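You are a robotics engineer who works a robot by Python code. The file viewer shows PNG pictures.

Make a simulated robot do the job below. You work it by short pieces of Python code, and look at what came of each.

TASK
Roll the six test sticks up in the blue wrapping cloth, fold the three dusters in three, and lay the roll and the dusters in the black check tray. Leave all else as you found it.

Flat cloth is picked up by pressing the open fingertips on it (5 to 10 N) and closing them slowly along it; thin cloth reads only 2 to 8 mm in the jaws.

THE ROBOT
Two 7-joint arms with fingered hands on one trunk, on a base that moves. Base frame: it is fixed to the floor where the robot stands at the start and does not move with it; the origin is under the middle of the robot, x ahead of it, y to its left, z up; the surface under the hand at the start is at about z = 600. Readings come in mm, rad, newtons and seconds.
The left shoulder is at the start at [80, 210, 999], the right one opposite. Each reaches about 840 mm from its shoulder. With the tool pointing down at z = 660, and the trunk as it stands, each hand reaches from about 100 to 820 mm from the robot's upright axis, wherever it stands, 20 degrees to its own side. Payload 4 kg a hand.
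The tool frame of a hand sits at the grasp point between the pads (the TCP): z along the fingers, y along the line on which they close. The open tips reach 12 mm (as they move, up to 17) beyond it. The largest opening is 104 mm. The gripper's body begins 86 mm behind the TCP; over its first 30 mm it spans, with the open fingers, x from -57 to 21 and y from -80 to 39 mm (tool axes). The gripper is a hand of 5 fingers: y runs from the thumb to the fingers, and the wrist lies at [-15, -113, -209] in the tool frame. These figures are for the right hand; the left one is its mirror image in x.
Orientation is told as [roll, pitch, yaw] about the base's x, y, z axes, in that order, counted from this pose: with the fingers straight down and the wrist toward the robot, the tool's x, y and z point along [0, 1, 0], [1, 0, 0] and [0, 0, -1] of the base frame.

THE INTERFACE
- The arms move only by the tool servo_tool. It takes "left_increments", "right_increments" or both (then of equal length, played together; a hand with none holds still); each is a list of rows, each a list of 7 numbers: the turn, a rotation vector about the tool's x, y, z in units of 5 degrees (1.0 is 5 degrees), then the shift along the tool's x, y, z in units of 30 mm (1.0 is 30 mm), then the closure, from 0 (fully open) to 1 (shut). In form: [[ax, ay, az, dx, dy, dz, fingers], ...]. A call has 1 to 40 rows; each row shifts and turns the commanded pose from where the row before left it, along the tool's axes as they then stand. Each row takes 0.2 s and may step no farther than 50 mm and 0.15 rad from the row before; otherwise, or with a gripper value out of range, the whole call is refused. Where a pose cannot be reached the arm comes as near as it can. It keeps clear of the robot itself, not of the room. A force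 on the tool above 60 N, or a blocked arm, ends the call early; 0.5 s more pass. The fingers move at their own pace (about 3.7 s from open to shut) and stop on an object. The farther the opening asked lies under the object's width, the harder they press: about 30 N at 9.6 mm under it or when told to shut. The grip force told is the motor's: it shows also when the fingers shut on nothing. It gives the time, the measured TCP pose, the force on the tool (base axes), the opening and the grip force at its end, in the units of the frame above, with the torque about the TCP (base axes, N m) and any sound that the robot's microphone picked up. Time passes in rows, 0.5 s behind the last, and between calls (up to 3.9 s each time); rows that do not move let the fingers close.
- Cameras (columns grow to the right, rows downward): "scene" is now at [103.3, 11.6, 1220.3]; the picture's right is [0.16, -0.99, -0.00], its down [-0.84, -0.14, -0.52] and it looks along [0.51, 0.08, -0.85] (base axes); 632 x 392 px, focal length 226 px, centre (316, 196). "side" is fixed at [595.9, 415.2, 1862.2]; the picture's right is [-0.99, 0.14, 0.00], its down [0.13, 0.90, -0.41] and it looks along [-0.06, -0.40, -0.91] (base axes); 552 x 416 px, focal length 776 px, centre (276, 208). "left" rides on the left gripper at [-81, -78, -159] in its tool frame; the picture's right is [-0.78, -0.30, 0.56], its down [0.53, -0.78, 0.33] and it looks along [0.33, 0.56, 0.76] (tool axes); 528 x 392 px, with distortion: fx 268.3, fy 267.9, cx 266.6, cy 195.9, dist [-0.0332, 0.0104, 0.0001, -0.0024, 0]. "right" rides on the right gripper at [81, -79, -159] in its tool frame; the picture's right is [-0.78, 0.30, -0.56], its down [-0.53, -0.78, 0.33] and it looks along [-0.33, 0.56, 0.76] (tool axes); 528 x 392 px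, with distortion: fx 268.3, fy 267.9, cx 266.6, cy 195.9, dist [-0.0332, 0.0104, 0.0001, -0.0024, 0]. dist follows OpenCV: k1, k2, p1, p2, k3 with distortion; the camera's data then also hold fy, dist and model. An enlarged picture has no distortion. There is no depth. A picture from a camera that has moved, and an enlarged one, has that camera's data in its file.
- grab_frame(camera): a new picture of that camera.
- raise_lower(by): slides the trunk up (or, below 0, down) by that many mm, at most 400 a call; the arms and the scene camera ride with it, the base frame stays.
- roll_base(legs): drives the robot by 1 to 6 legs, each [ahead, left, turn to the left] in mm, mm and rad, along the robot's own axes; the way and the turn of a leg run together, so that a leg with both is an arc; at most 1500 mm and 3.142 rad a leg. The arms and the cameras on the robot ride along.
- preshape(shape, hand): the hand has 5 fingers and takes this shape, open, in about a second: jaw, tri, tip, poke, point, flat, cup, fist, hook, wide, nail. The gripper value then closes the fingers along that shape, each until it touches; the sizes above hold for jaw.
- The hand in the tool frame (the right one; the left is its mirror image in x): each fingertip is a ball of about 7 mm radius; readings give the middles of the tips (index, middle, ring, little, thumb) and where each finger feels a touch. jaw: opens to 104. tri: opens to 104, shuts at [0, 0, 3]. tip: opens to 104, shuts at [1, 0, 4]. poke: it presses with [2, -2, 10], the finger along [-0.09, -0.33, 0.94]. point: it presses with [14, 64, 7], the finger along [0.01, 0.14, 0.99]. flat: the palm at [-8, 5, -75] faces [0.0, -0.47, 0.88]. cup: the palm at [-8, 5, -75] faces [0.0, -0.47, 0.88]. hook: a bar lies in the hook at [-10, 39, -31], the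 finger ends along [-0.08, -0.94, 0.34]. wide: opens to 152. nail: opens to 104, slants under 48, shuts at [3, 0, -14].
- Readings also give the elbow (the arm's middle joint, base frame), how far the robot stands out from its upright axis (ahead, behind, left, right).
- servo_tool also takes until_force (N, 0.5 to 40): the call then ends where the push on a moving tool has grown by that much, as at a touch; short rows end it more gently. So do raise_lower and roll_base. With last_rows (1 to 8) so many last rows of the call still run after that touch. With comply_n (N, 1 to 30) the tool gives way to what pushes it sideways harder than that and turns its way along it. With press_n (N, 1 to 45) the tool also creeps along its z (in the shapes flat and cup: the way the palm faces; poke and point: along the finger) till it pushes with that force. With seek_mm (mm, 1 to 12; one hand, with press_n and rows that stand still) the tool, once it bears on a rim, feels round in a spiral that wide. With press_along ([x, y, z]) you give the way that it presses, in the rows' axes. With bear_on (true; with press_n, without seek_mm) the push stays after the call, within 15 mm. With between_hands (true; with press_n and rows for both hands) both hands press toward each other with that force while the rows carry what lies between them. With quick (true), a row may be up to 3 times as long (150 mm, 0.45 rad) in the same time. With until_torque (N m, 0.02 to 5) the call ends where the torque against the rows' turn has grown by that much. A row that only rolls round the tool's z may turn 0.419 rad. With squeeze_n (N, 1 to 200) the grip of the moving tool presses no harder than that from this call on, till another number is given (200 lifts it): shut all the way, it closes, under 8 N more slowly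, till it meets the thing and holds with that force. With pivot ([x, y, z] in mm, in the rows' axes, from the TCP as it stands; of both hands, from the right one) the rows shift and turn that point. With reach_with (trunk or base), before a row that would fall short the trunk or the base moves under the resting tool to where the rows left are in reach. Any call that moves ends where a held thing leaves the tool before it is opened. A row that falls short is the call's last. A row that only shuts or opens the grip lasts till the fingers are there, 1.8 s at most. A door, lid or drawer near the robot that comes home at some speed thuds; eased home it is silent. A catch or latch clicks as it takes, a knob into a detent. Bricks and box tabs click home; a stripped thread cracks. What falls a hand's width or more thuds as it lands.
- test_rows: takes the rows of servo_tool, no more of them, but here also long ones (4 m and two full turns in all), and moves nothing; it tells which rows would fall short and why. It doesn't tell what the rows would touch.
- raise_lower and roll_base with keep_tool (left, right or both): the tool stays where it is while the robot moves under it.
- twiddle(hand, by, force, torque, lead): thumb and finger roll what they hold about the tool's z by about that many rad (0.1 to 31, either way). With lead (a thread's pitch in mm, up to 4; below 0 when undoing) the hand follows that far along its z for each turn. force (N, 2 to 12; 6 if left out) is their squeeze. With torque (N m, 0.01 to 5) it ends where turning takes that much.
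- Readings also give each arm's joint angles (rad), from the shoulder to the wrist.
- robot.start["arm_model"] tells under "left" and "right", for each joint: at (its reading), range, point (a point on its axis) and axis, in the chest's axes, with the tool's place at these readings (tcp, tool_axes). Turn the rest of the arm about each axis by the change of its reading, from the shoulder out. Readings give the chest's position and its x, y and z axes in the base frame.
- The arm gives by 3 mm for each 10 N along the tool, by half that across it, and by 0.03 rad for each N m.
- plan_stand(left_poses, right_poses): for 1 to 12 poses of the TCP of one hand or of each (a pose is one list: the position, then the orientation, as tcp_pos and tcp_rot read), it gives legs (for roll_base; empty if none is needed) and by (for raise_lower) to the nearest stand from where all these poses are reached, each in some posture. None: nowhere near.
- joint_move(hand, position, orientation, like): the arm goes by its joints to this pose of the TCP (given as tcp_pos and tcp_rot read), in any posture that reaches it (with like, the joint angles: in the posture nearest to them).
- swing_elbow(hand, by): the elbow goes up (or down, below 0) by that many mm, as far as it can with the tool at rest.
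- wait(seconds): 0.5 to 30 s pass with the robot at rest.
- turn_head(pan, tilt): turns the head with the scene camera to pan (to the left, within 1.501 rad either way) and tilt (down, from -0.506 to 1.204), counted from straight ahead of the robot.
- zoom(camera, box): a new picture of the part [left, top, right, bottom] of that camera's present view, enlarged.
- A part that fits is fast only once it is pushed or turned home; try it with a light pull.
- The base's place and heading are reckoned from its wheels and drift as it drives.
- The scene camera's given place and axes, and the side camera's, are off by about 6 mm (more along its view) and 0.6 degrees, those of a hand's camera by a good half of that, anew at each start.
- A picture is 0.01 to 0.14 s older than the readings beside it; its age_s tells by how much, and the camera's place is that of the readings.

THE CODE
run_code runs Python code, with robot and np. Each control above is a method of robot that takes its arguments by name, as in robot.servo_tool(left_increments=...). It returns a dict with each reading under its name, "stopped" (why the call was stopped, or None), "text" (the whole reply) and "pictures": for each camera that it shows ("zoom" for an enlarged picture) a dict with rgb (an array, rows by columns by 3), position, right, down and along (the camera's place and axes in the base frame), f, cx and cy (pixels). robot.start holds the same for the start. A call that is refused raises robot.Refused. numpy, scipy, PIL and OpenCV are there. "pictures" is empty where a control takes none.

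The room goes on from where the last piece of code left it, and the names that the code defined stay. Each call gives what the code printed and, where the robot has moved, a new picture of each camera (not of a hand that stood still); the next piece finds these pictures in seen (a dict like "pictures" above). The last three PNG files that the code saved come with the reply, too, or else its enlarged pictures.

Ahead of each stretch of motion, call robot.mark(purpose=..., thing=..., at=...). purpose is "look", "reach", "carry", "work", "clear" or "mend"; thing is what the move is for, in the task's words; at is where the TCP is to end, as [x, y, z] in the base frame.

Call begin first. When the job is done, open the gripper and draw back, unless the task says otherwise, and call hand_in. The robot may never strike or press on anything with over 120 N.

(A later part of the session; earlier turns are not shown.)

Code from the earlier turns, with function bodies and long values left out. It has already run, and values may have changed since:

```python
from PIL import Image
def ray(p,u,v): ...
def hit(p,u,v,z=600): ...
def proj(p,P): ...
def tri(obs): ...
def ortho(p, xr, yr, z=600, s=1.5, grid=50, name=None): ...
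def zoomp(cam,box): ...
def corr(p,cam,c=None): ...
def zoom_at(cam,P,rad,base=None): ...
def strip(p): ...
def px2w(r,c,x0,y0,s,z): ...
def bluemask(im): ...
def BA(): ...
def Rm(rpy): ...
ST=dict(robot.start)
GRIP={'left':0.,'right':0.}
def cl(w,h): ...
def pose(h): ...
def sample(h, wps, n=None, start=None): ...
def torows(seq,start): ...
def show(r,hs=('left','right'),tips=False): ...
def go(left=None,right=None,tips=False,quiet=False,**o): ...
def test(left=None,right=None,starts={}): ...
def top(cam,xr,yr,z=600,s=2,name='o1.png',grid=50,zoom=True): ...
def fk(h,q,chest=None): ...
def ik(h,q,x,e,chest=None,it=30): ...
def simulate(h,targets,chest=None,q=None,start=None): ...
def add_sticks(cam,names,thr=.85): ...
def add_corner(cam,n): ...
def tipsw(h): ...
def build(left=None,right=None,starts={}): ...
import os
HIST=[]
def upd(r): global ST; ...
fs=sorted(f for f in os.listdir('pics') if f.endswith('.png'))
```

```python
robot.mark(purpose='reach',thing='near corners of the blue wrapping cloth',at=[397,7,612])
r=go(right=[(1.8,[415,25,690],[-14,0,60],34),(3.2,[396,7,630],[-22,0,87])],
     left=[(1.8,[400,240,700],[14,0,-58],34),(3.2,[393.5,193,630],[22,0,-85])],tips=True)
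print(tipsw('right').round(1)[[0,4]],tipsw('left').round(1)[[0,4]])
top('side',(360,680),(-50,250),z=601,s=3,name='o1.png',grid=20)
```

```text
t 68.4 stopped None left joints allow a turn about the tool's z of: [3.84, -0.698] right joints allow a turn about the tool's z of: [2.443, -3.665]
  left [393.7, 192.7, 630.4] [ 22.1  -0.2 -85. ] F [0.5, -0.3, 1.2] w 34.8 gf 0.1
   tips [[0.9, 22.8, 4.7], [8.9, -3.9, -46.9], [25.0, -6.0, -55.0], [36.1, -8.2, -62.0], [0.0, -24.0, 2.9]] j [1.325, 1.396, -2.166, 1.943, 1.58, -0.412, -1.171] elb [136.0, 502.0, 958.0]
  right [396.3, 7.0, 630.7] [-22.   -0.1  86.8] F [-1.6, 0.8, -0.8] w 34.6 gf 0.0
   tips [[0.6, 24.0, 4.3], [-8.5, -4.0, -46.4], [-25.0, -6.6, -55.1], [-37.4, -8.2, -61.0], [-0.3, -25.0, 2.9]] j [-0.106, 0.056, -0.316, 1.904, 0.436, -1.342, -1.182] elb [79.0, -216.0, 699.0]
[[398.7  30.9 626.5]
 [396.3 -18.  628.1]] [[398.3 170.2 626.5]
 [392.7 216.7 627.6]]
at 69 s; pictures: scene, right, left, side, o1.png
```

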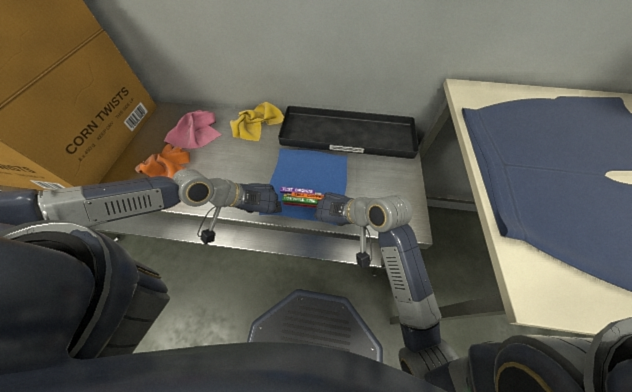

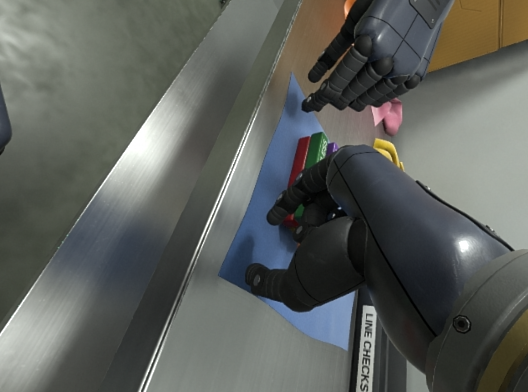

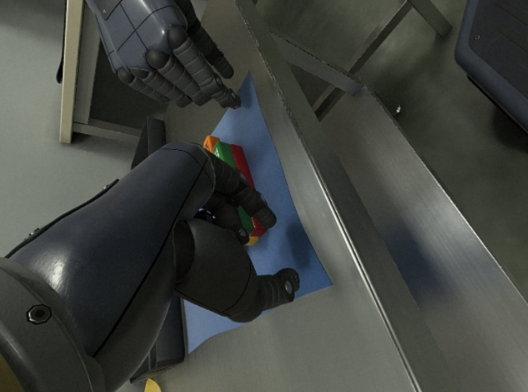

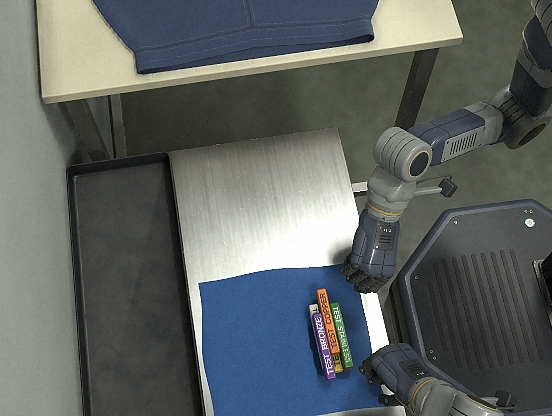

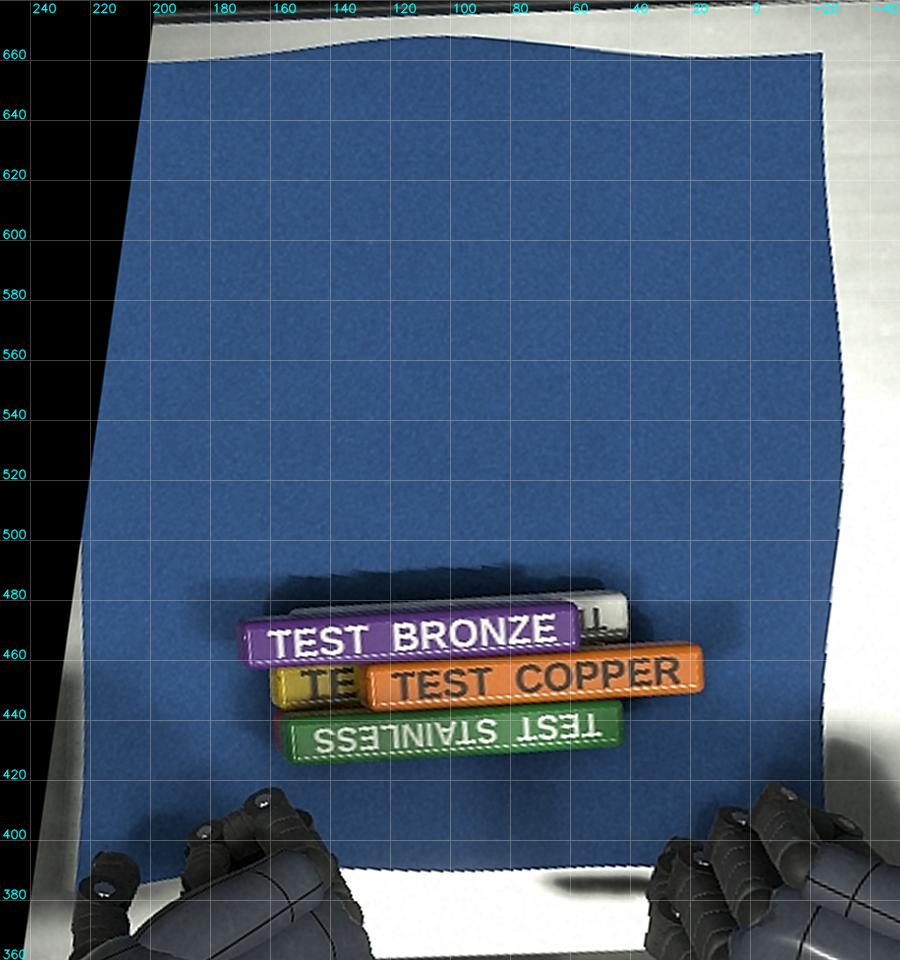

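```python
robot.mark(purpose='mend',thing='test sticks that crept on the cloth',at=[440,90,615])
r=go(left=[(1.2,[393.5,193,611],[22,0,-85]),(2.0,[393.5,193,610.5],[22,0,-85])],
     right=[(0.7,[399,75,624],[-22,0,90]),(1.1,[408,90,615.5],[-22,0,91]),(2.0,[440,90,615.5],[-22,0,91])],tips=True)
top('side',(360,680),(-50,250),z=601,s=3,name='o1.png',grid=20)
```

```text
t 71.4 stopped None left_touch: [[-3.4, 25.0, 11.7], None, None, None, [-3.3, -28.0, 12.0]] right_touch: [[-5.8, 26.8, 11.4], None, None, None, None] left joints allow a turn about the tool's z of: [3.84, -0.698] right joints allow a turn about the tool's z of: [3.84, -2.793]
  left [393.6, 192.6, 612.5] [ 22.   -0.1 -84.9] F [-0.7, 0.5, 7.4] w 33.2 gf 0.1
   tips [[0.9, 22.8, 4.7], [8.9, -3.9, -46.9], [25.0, -6.0, -55.0], [36.1, -8.2, -62.0], [0.0, -24.0, 2.9]] j [1.318, 1.353, -2.196, 1.902, 1.555, -0.394, -1.19] elb [138.0, 500.0, 946.0]
  right [439.1, 90.2, 615.1] [-22.2   0.3  91.2] F [-5.4, 1.3, -0.7] w 31.6 gf 0.2
   tips [[-0.2, 25.2, 4.5], [-8.5, -4.0, -46.4], [-25.0, -6.6, -55.1], [-37.4, -8.2, -61.0], [-0.3, -25.0, 2.9]] j [-0.241, 0.318, -0.403, 1.578, 0.454, -1.206, -1.072] elb [156.0, -199.0, 709.0]
at 71 s; pictures: scene, right, left, side, o1.png
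```

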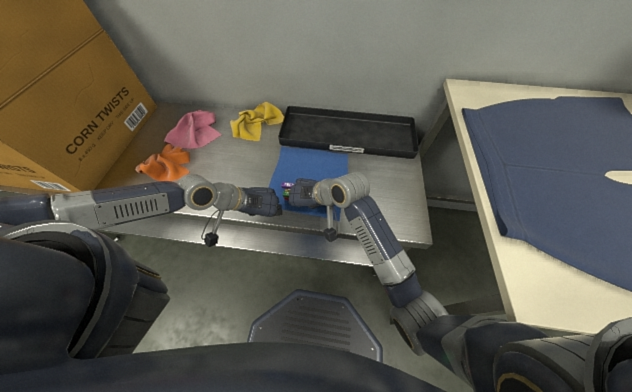

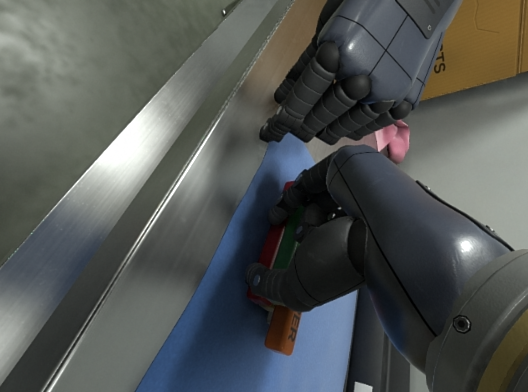

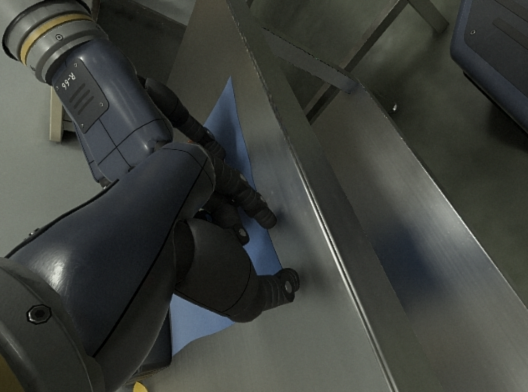

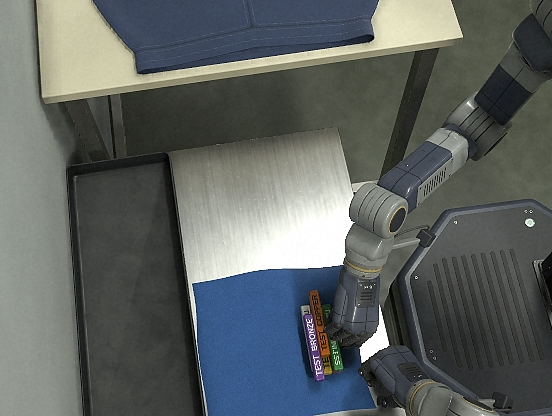

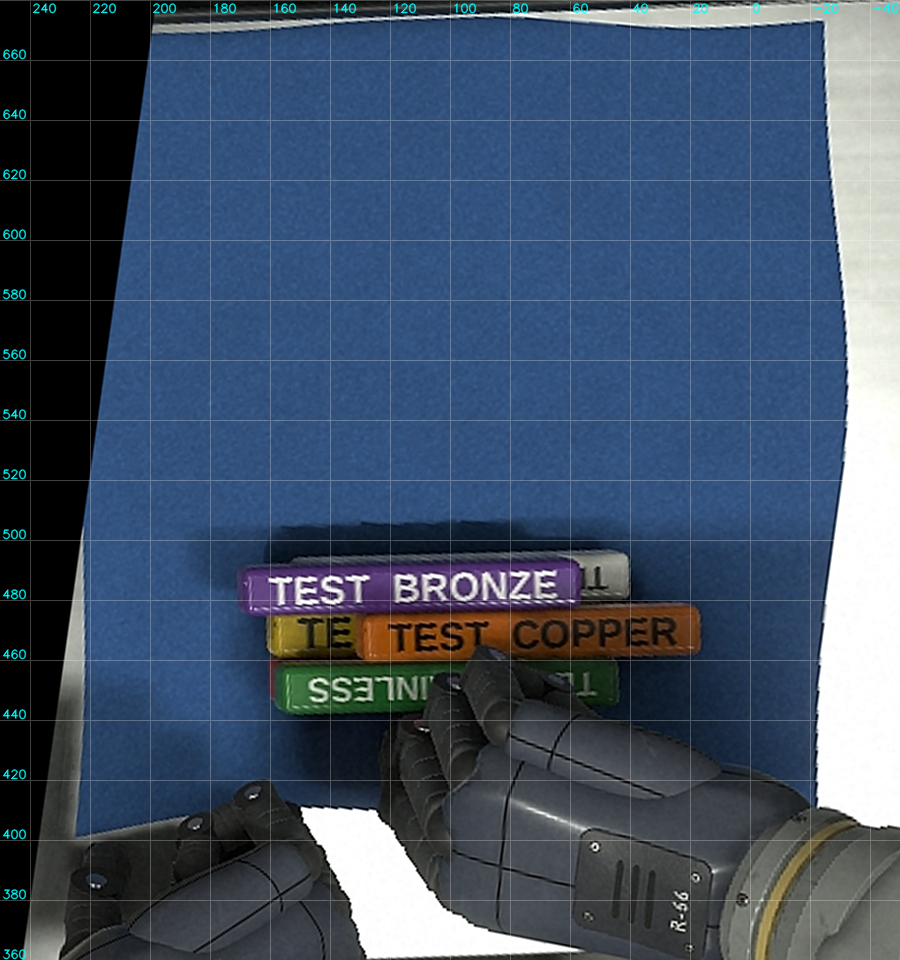

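```python
robot.mark(purpose='mend',thing='top row of test sticks',at=[455,105,632])
r=go(right=[(0.6,[428,90,645],[-19,0,82]),(1.6,[445,100,675],[-8,0,40]),(2.6,[455,104,672],[0,0,6],104)],
     left=[(0.6,[394,215,640],[20,0,-78]),(1.6,[415,310,685],[8,0,-38]),(2.6,[440,340,690],[0,0,-6],104)])
r=upd(robot.preshape(shape='jaw',hand='right'));GRIP['right']=0;show(r,['right'])
top('side',(360,680),(-50,250),z=633,s=3,name='o1.png',grid=20)
top('right',(360,560),(0,220),z=633,s=4,name='o2.png',grid=20)
```

```text
t 75.3 stopped None left joints allow a turn about the tool's z of: [0.175, -2.443] right joints allow a turn about the tool's z of: [2.094, -2.967]
  left [440.2, 340.0, 688.4] [ 0.1  0.1 -5.9] F [0.5, 0.1, -0.6] w 94.8 gf 0.0
  right [454.7, 104.2, 671.2] [0.  0.  6.1] F [-0.7, -1.2, -0.4] w 104.0 gf 0.0
t 76.3 stopped None
  right [455.0, 103.8, 671.8] [0.  0.2 6.1] F [-1.4, -0.8, -0.1] w 99.6 gf 0.0
at 77 s; pictures: scene, right, left, side, o1.png, o2.png
```

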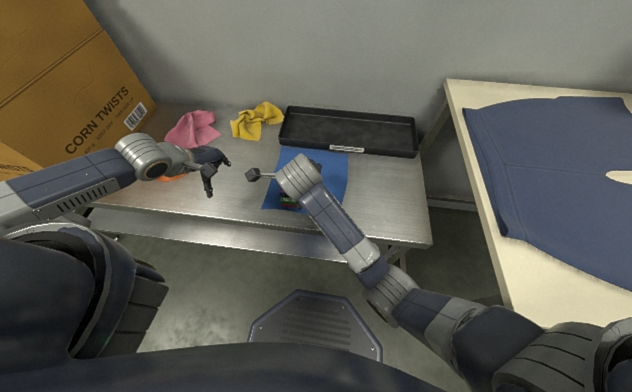

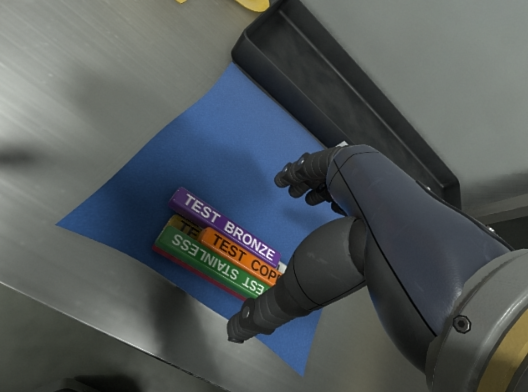

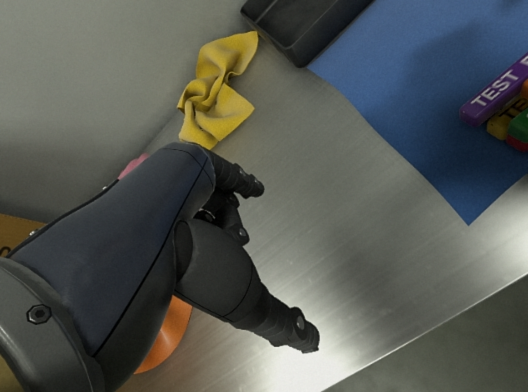

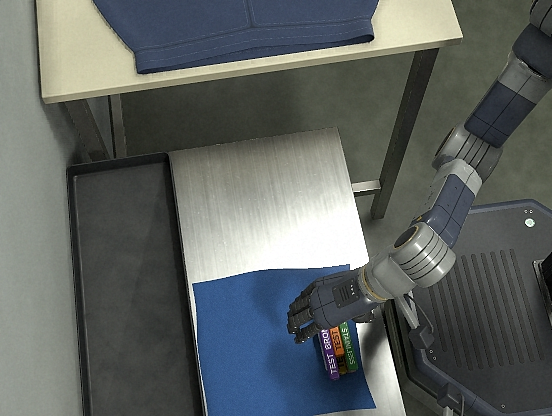

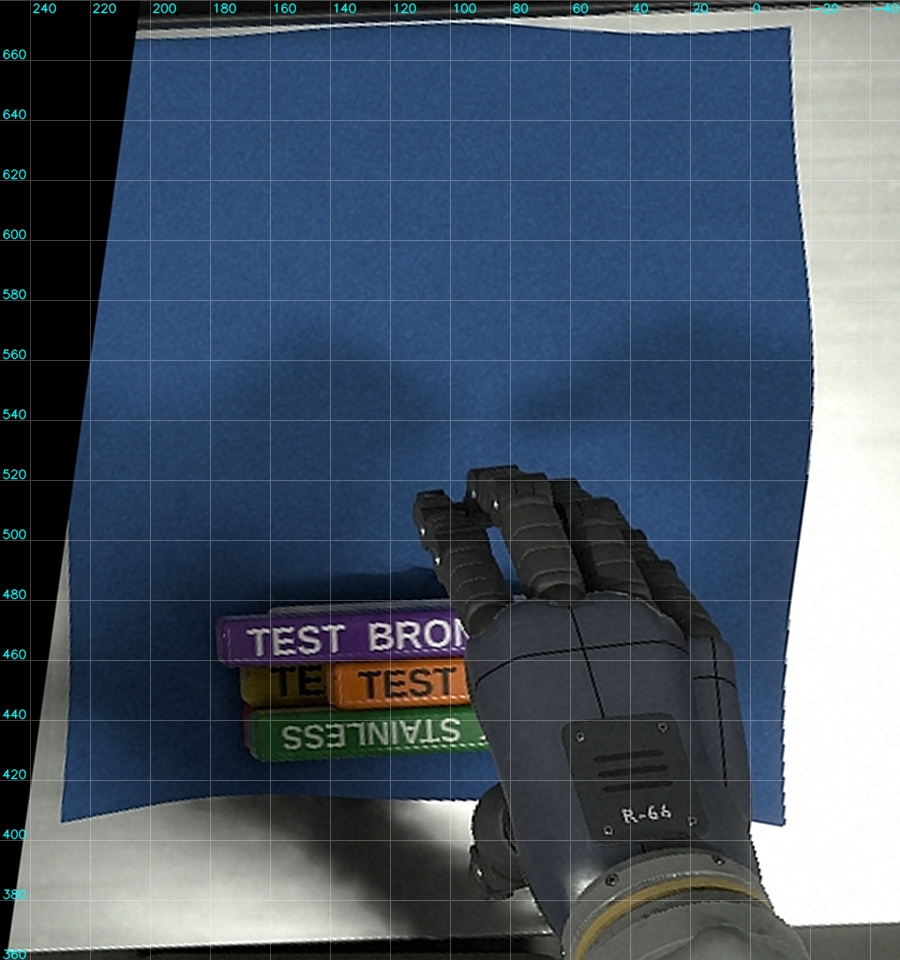

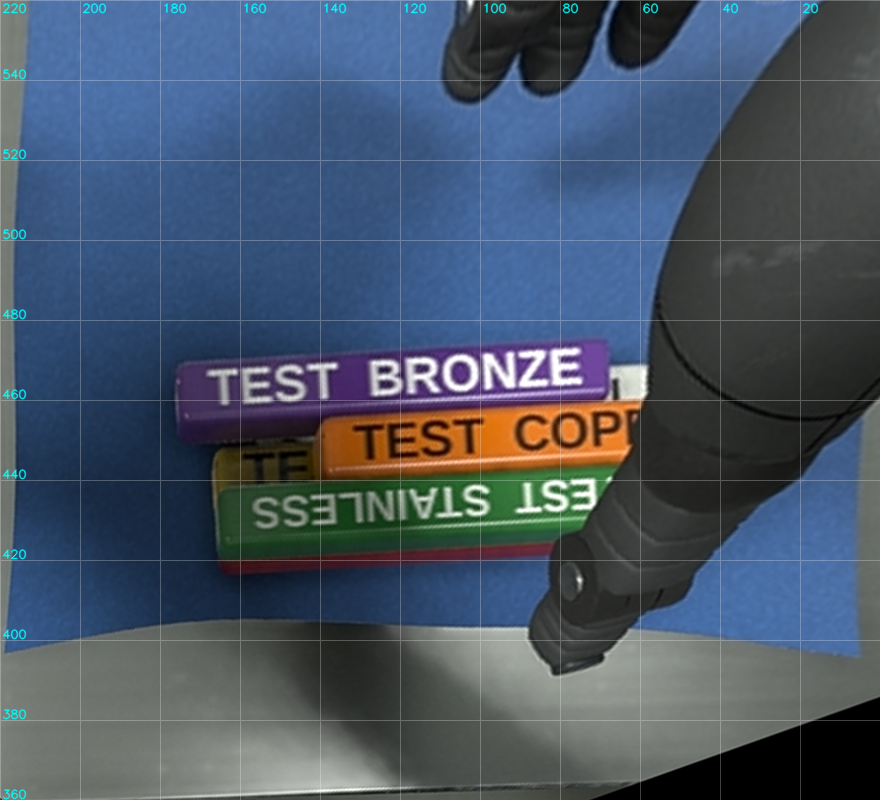

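```python
r=go(right=[(1.2,[444,110,631.3],[0,0,7.3],66)])
r=go(right=[(0.2,None,None,0)],squeeze_n=15,tips=True)
assert 30<r['right_grip_width']<50
r=go(right=[(0.6,[446,104,660],[0,0,7.3]),(1.8,[470,-70,680],[0,0,7.3])])
top('side',(360,680),(-50,250),z=617,s=3,name='o1.png',grid=20)
```

```text
t 83.0 stopped None right_touch: [None, None, None, None, [-4.8, -47.7, 9.3]] right joints allow a turn about the tool's z of: [1.92, -2.967]
  right [444.1, 112.2, 641.0] [0.1 0.7 7.3] F [-2.5, -0.9, 19.5] w 68.9 gf 0.1
t 88.2 stopped None left_mean force: [1.16, -0.29, -0.21] right_mean force: [-4.98, -0.8, 14.61] right_touch: [None, None, None, None, [-0.8, -54.7, 6.5]] right joints allow a turn about the tool's z of: [1.92, -2.967]
  right [442.9, 112.0, 636.6] [0.2 0.7 7.4] F [-6.1, -0.7, 13.0] w 45.9 gf 4.9
   tips [[5.5, 3.6, 0.7], [-10.8, 6.7, 2.3], [-27.1, 1.9, 0.5], [-42.9, 43.2, -13.6], [-1.2, -57.5, 2.2]] j [-0.637, 0.469, -0.297, 1.485, -0.307, -1.478, 0.764] elb [179.0, -144.0, 722.0]
t 90.6 stopped None right joints allow a turn about the tool's z of: [3.142, -3.84]
  right [470.4, -71.9, 675.2] [-0.1 -0.8  7.4] F [-1.8, -0.3, 1.7] w 6.2 gf 0.1
at 91 s; pictures: scene, right, side, o1.png
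```

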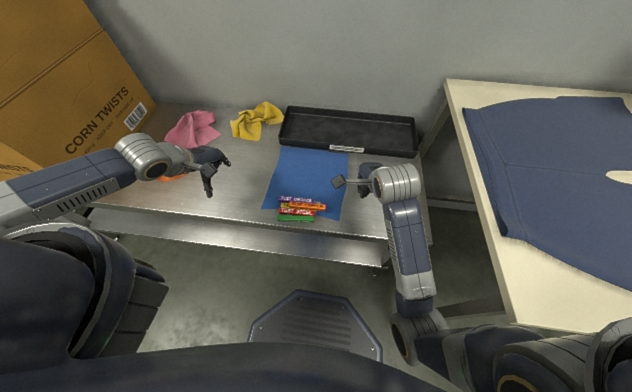

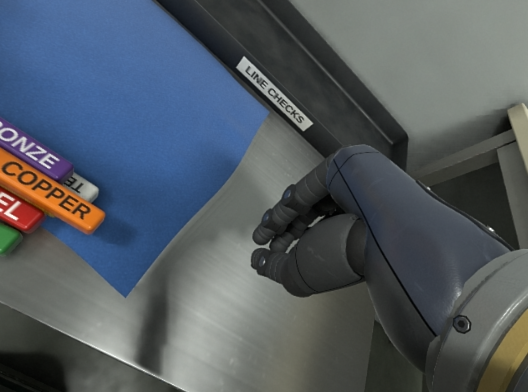

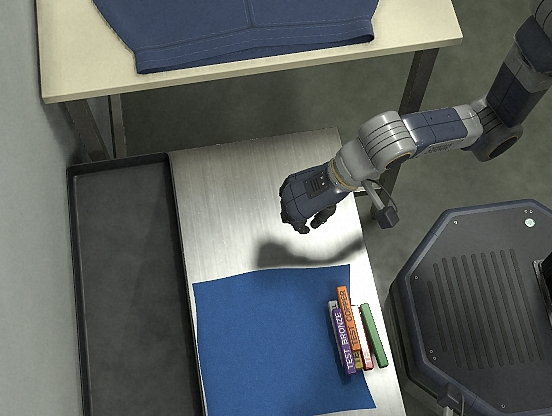

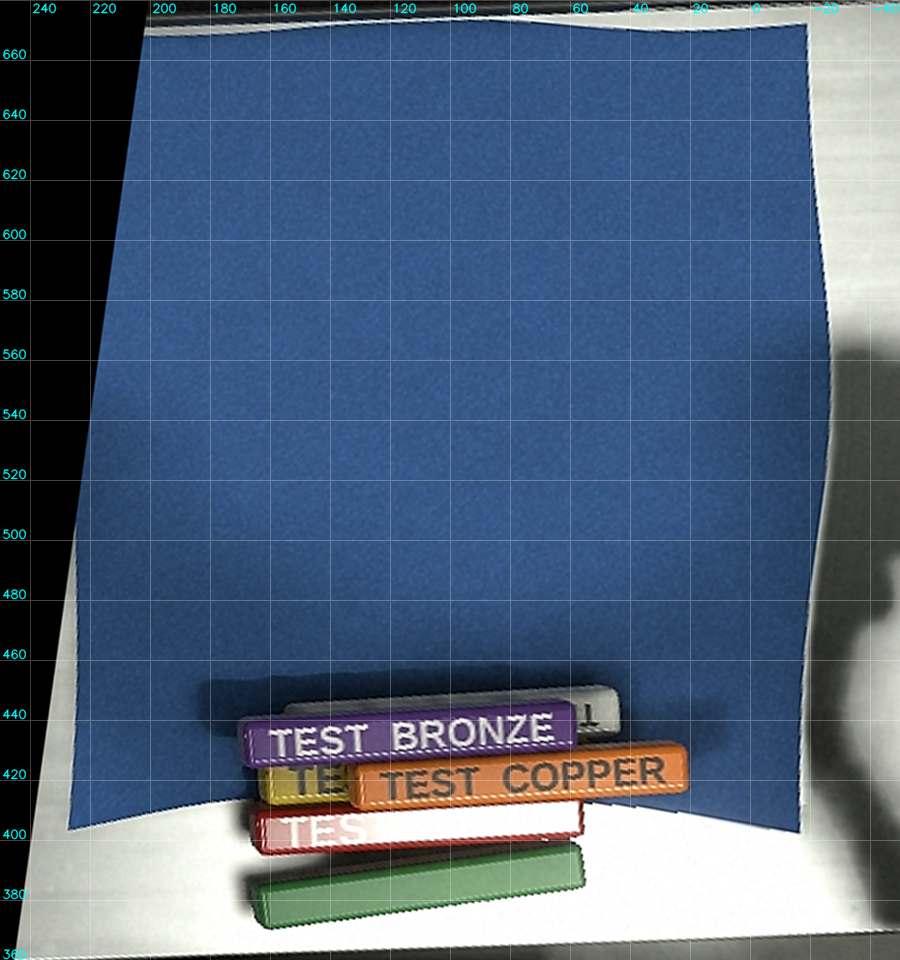

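```python
top('side',(350,500),(-30,230),z=616,s=4,name='o1.png',grid=20)
Image.fromarray(zoomp('scene',[250,135,365,235])['rgb']).resize((1264,784),Image.LANCZOS).save('o2.png')
Image.fromarray(zoomp('left',[280,0,528,240])['rgb']).resize((1056,784),Image.LANCZOS).save('o3.png')
```

```text
at 94 s; pictures: o1.png, o2.png, o3.png
```

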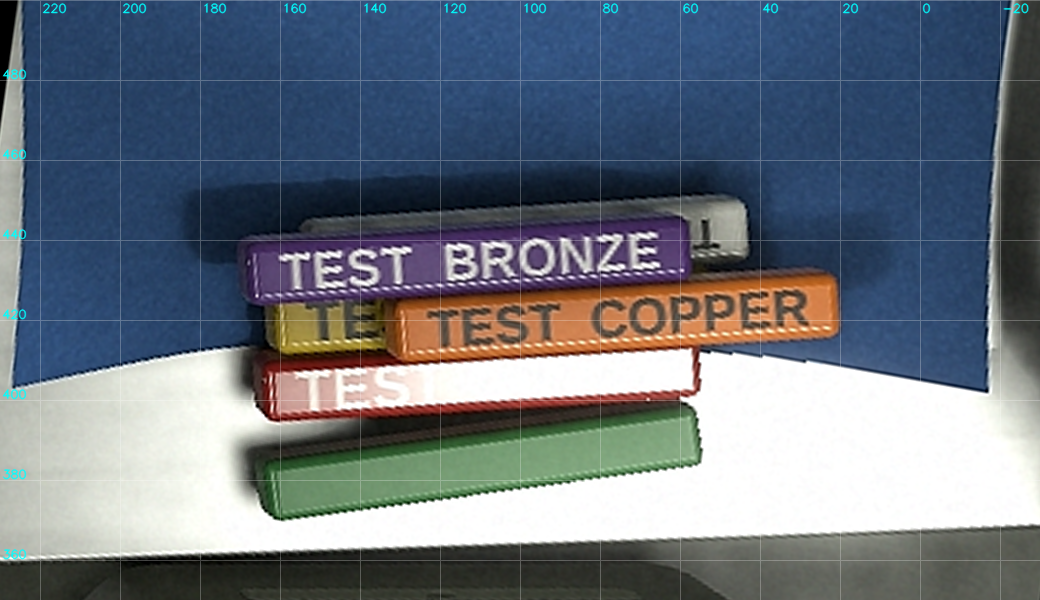

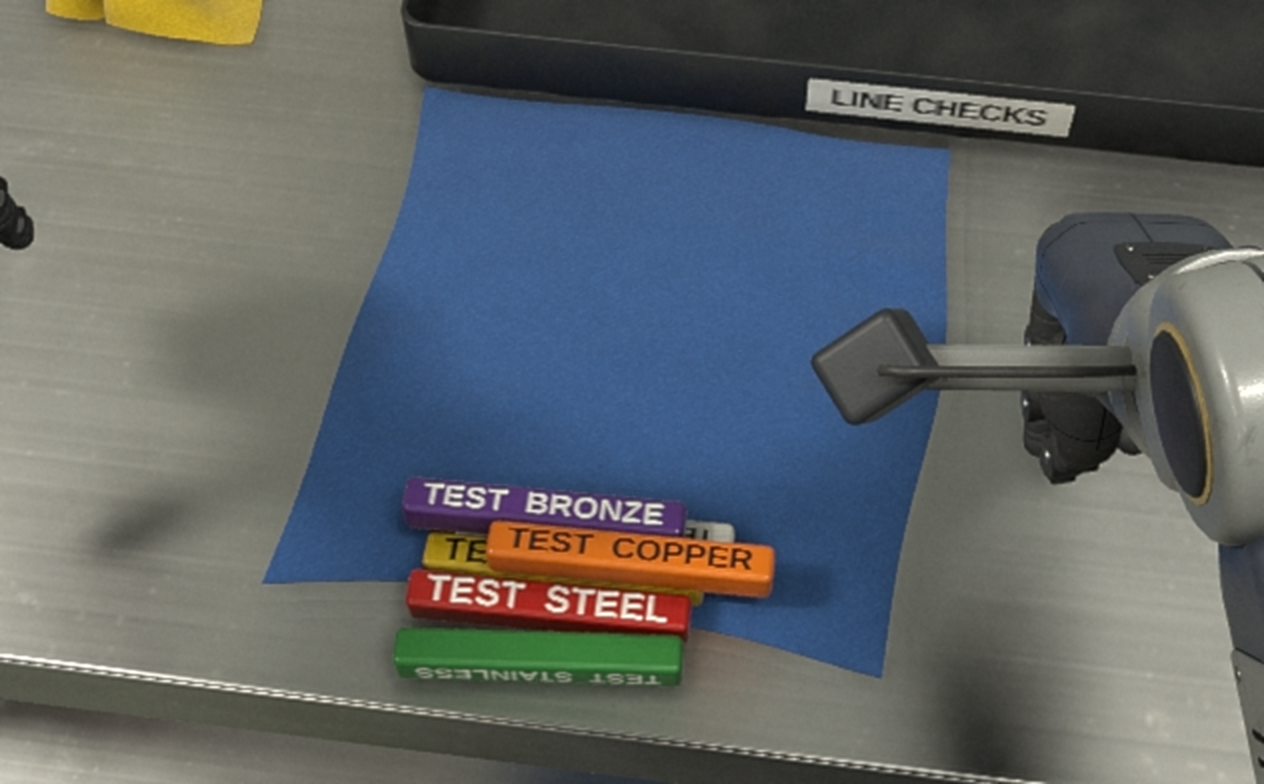

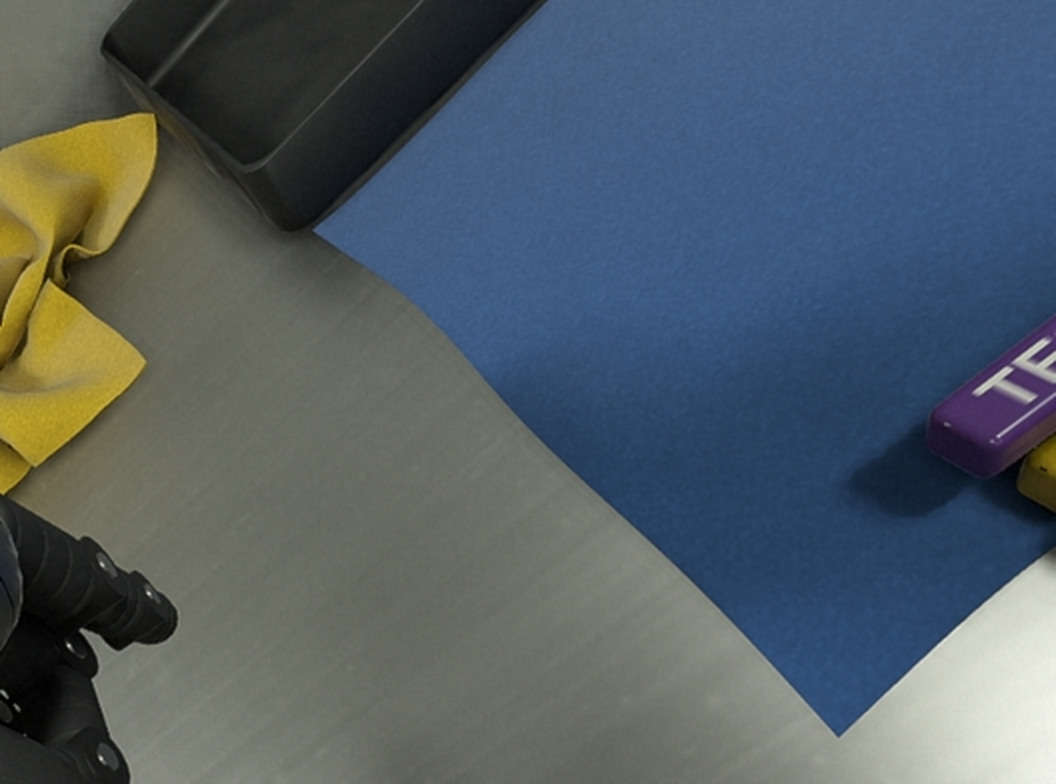

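```python
print(ST['right_fingertips'])
robot.mark(purpose='mend',thing='copper test stick, flush with the bronze one',at=[419,49,631])
r=go(right=[(1.2,[424,-12,636],[0,0,3.2]),(1.6,[422,8,631.5],[0,0,3.2]),(2.8,[419.5,48.5,631.5],[0,0,3.2])],tips=True)
top('side',(350,500),(-30,230),z=632,s=4,name='o1.png',grid=20)
top('right',(350,500),(-30,230),z=632,s=4,name='o2.png',grid=20)
```

```text
[[6.1, 3.2, 4.3], [-10.6, 4.1, 3.5], [-27.1, 2.5, 0.1], [-42.7, 19.1, -12.2], [1.5, -19.9, 2.4]]
t 97.4 stopped None right joints allow a turn about the tool's z of: [2.618, -4.014]
  right [420.3, 48.6, 631.0] [-0.2  0.   2.9] F [-1.3, -3.4, 0.3] w 0.0 gf 2.6
   tips [[6.0, 4.3, 4.1], [-10.8, 1.5, 4.1], [-27.1, 2.5, 0.1], [-43.1, 5.3, -11.5], [0.2, -5.7, 2.3]] j [-0.553, 0.279, -0.309, 1.709, -0.375, -1.511, 0.75] elb [138.0, -181.0, 705.1]
at 98 s; pictures: scene, right, side, o1.png, o2.png
```

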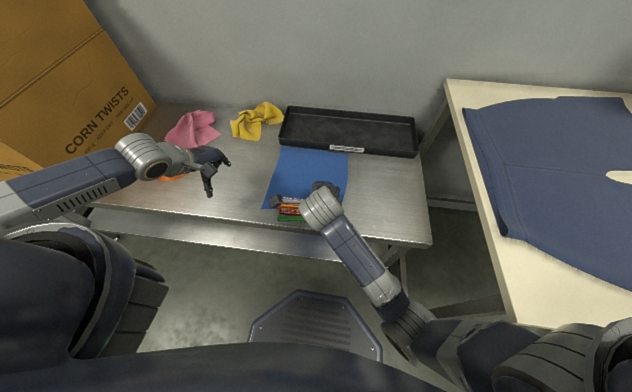

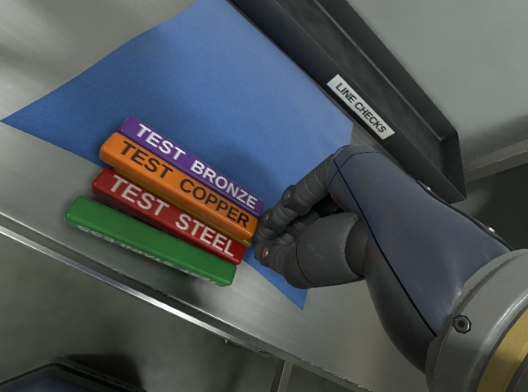

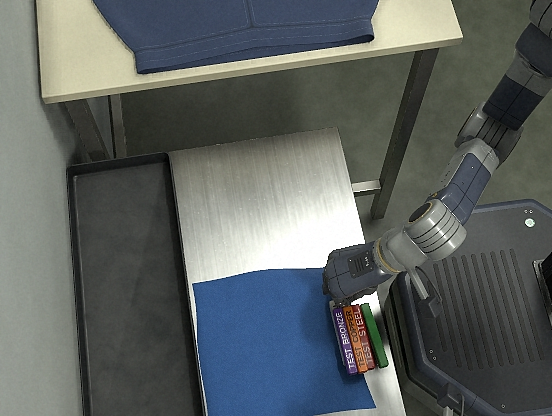

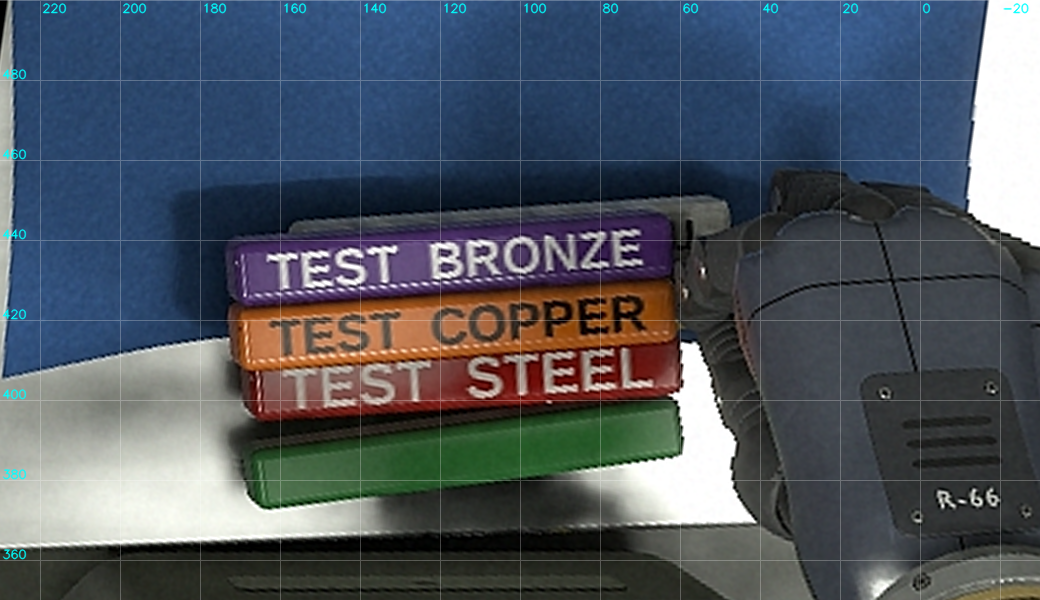

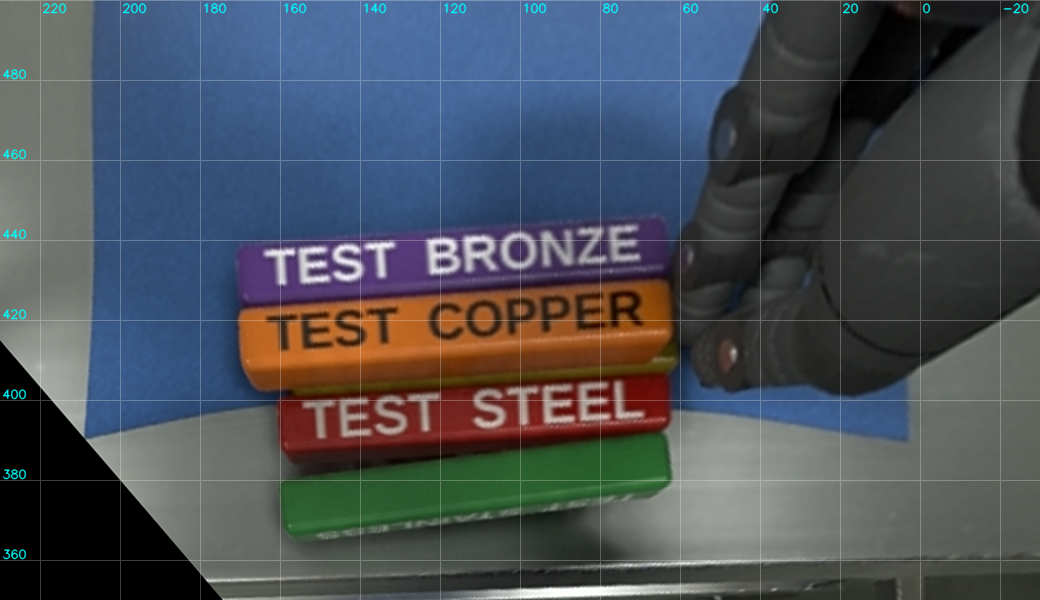

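```python
robot.mark(purpose='mend',thing='green (stainless) test stick',at=[385,-165,627])
r=go(right=[(0.5,[402,42,642],[0,0,5],24),(1.2,[369,70,640],[0,0,7]),(1.8,[367.4,75,628],[0,0,7])],tips=True)
print(tipsw('right').round(1))
r=go(right=[(1.0,[369.5,40,628],[0,0,4])],press_n=3,tips=True)
top('side',(350,500),(-130,180),z=616,s=3.5,name='o1.png',grid=20)
```

```text
t 100.5 stopped None right joints allow a turn about the tool's z of: [2.793, -4.189]
  right [367.0, 74.9, 628.1] [0.1 0.  7. ] F [-0.3, -1.6, 2.0] w 23.0 gf 0.1
   tips [[6.7, 19.0, 3.9], [-10.3, 19.2, 3.8], [-27.7, 19.1, -0.1], [-43.7, 21.7, -11.3], [-0.3, -19.7, 3.9]] j [-0.641, 0.218, -0.379, 1.773, -0.414, -1.548, 0.826] elb [122.0, -188.0, 702.0]
[[385.   83.9 624.2]
 [387.3  67.  624.3]
 [389.3  49.7 628.1]
 [393.9  34.1 639.3]
 [347.5  72.2 624.2]]
t 102.0 stopped None right joints allow a turn about the tool's z of: [0.873, -4.189]
  right [369.8, 39.8, 626.5] [0.1 0.1 4.2] F [-1.4, 1.6, -0.1] w 21.9 gf 0.1
   tips [[4.5, 19.6, 5.2], [-10.3, 19.2, 3.8], [-27.7, 19.1, -0.1], [-43.7, 21.7, -11.3], [0.0, -20.4, 2.7]] j [-0.588, 0.138, -0.346, 1.852, -0.429, -1.534, 0.785] elb [102.0, -203.0, 699.0]
at 102 s; pictures: scene, right, side, o1.png
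```

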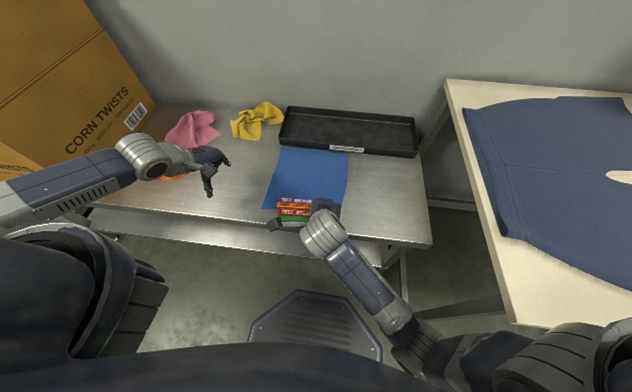

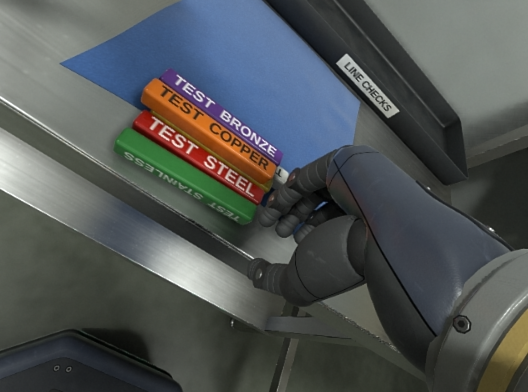

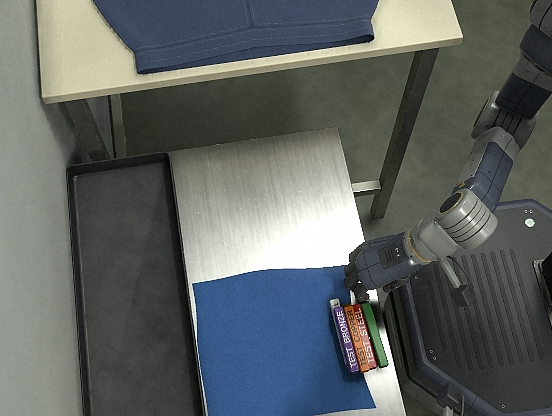

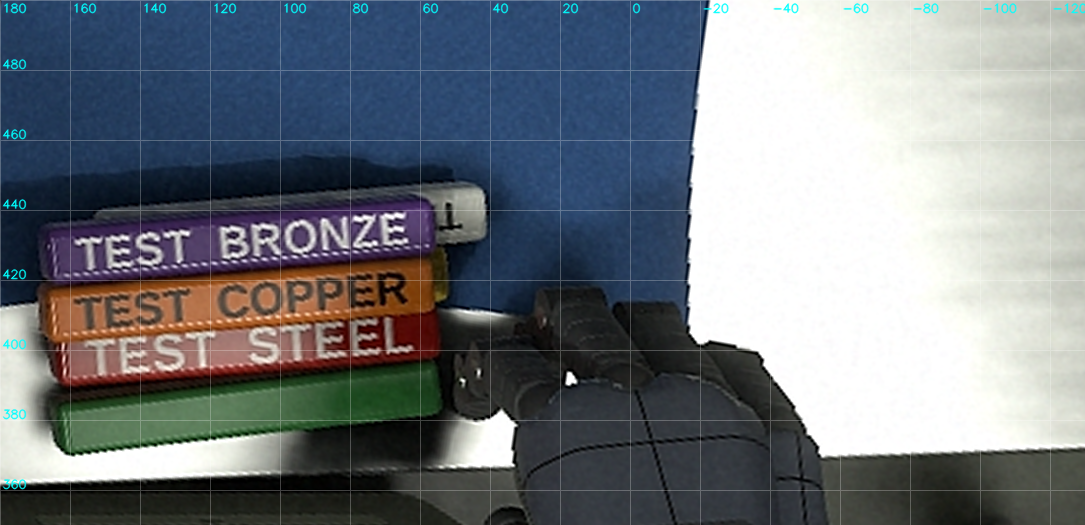

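```python
r=go(right=[(0.3,[369,44,631],[0,0,5]),(1.0,[366,82,630],[0,0,6]),(1.4,[366,84,624.6],[0,0,6])],tips=True)
assert r.get('right_touch') and (r['right_touch'][0] or r['right_touch'][1])
r=go(right=[(1.4,[368,25,624.6],[0,0,3])],tips=True)
top('side',(350,500),(-130,180),z=616,s=3.5,name='o1.png',grid=20)
```

```text
t 105.9 stopped None right_touch: [[10.7, 19.2, 10.5], [-7.2, 17.0, 10.7], None, None, None] right joints allow a turn about the tool's z of: [2.618, -4.189]
  right [366.8, 84.8, 627.4] [ 0.1 -0.5  5.7] F [-1.6, -2.8, 6.6] w 24.0 gf 0.0
   tips [[6.4, 17.8, 3.1], [-10.3, 19.2, 3.8], [-27.7, 19.1, -0.1], [-43.7, 21.7, -11.3], [0.0, -20.4, 2.7]] j [-0.665, 0.246, -0.391, 1.737, -0.431, -1.56, 0.88] elb [128.0, -182.0, 703.0]
t 107.9 stopped None right joints allow a turn about the tool's z of: [0.873, -4.363]
  right [367.7, 24.7, 622.2] [-0.3  0.3  3.2] F [-1.0, 1.7, 0.0] w 23.0 gf 0.0
   tips [[5.6, 18.8, 3.9], [-10.3, 19.2, 3.8], [-27.7, 19.1, -0.1], [-43.7, 21.7, -11.3], [0.0, -20.4, 2.7]] j [-0.569, 0.096, -0.335, 1.878, -0.442, -1.524, 0.773] elb [92.0, -210.0, 698.0]
at 108 s; pictures: scene, right, side, o1.png
```

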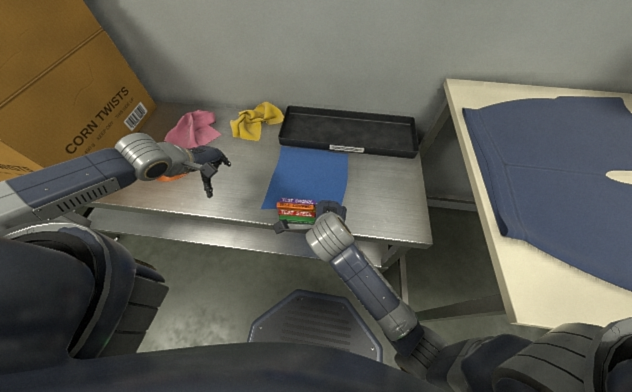

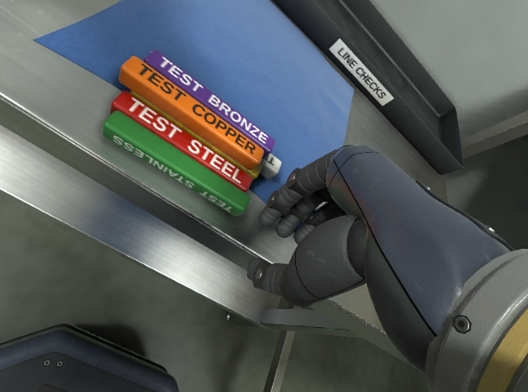

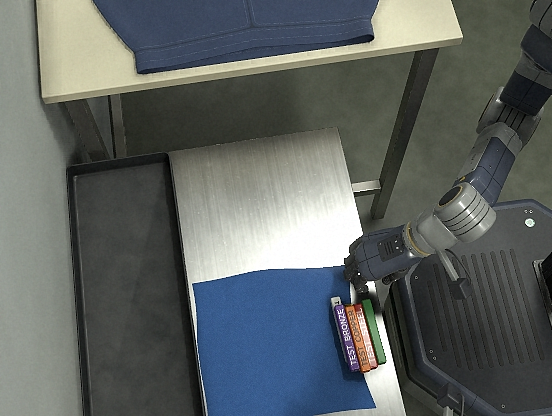

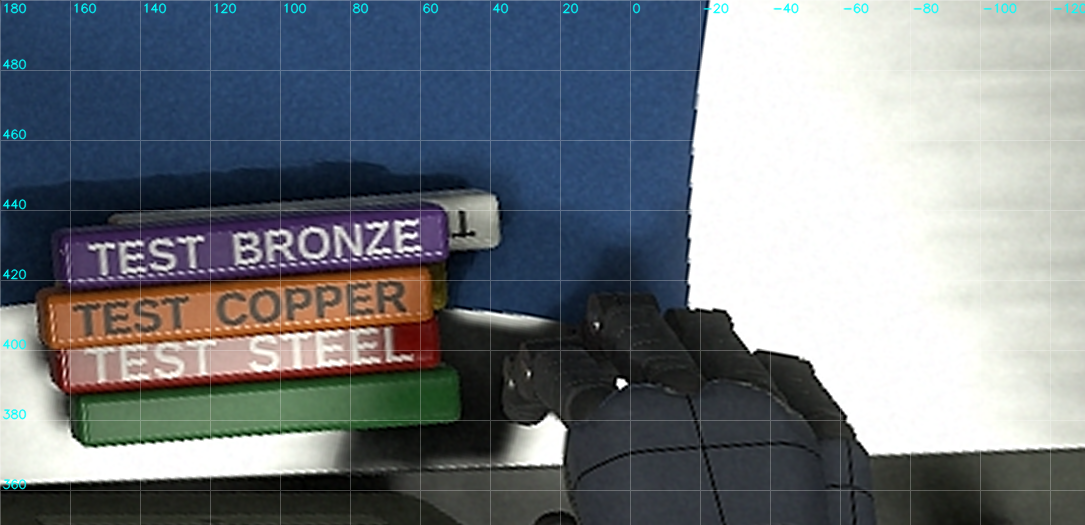

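```python
robot.mark(purpose='mend',thing='top pair of test sticks (copper, bronze)',at=[424,114,631])
r=go(right=[(0.5,[374,30,650],[0,0,5],54),(1.5,[419,108,655],[0,0,8]),(2.2,[423.5,114,631.3],[0,0,8])],tips=True)
assert r['right_contact_force'][2]<6 and r['right_tcp_pos'][2]<633.5
r=go(right=[(0.2,None,None,0)],squeeze_n=14,tips=True)
top('side',(350,500),(-30,230),z=632,s=4,name='o1.png',grid=20)
```

```text
t 110.9 stopped None right joints allow a turn about the tool's z of: [2.269, -3.142]
  right [422.9, 113.8, 630.8] [-0.2  0.1  8.1] F [-1.5, -0.9, 2.1] w 50.8 gf 0.0
   tips [[6.1, 34.0, 4.3], [-11.1, 33.6, 4.6], [-27.1, 34.8, -0.1], [-42.7, 36.5, -11.9], [-0.4, -34.2, 2.8]] j [-0.644, 0.424, -0.346, 1.532, -0.333, -1.489, 0.801] elb [169.0, -152.0, 717.0]
t 116.3 stopped None left_mean force: [-0.23, -0.4, -0.04] right_mean force: [-1.45, -0.95, 1.84] right_touch: [[6.8, 17.5, 4.5], [-11.2, 14.6, 3.2], [-26.6, 14.6, -0.2], None, [0.0, -16.0, 2.8]] right joints allow a turn about the tool's z of: [2.269, -3.142]
  right [423.1, 113.7, 631.0] [-0.2  0.1  8.1] F [-1.4, -1.0, 1.8] w 25.9 gf 14.2
   tips [[5.8, 21.3, 4.2], [-11.2, 19.7, 3.6], [-27.2, 18.9, 0.5], [-41.4, 17.2, -11.8], [0.1, -21.0, 2.8]] j [-0.642, 0.422, -0.346, 1.532, -0.333, -1.489, 0.801] elb [169.0, -152.0, 717.0]
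at 117 s; pictures: scene, right, side, o1.png
```

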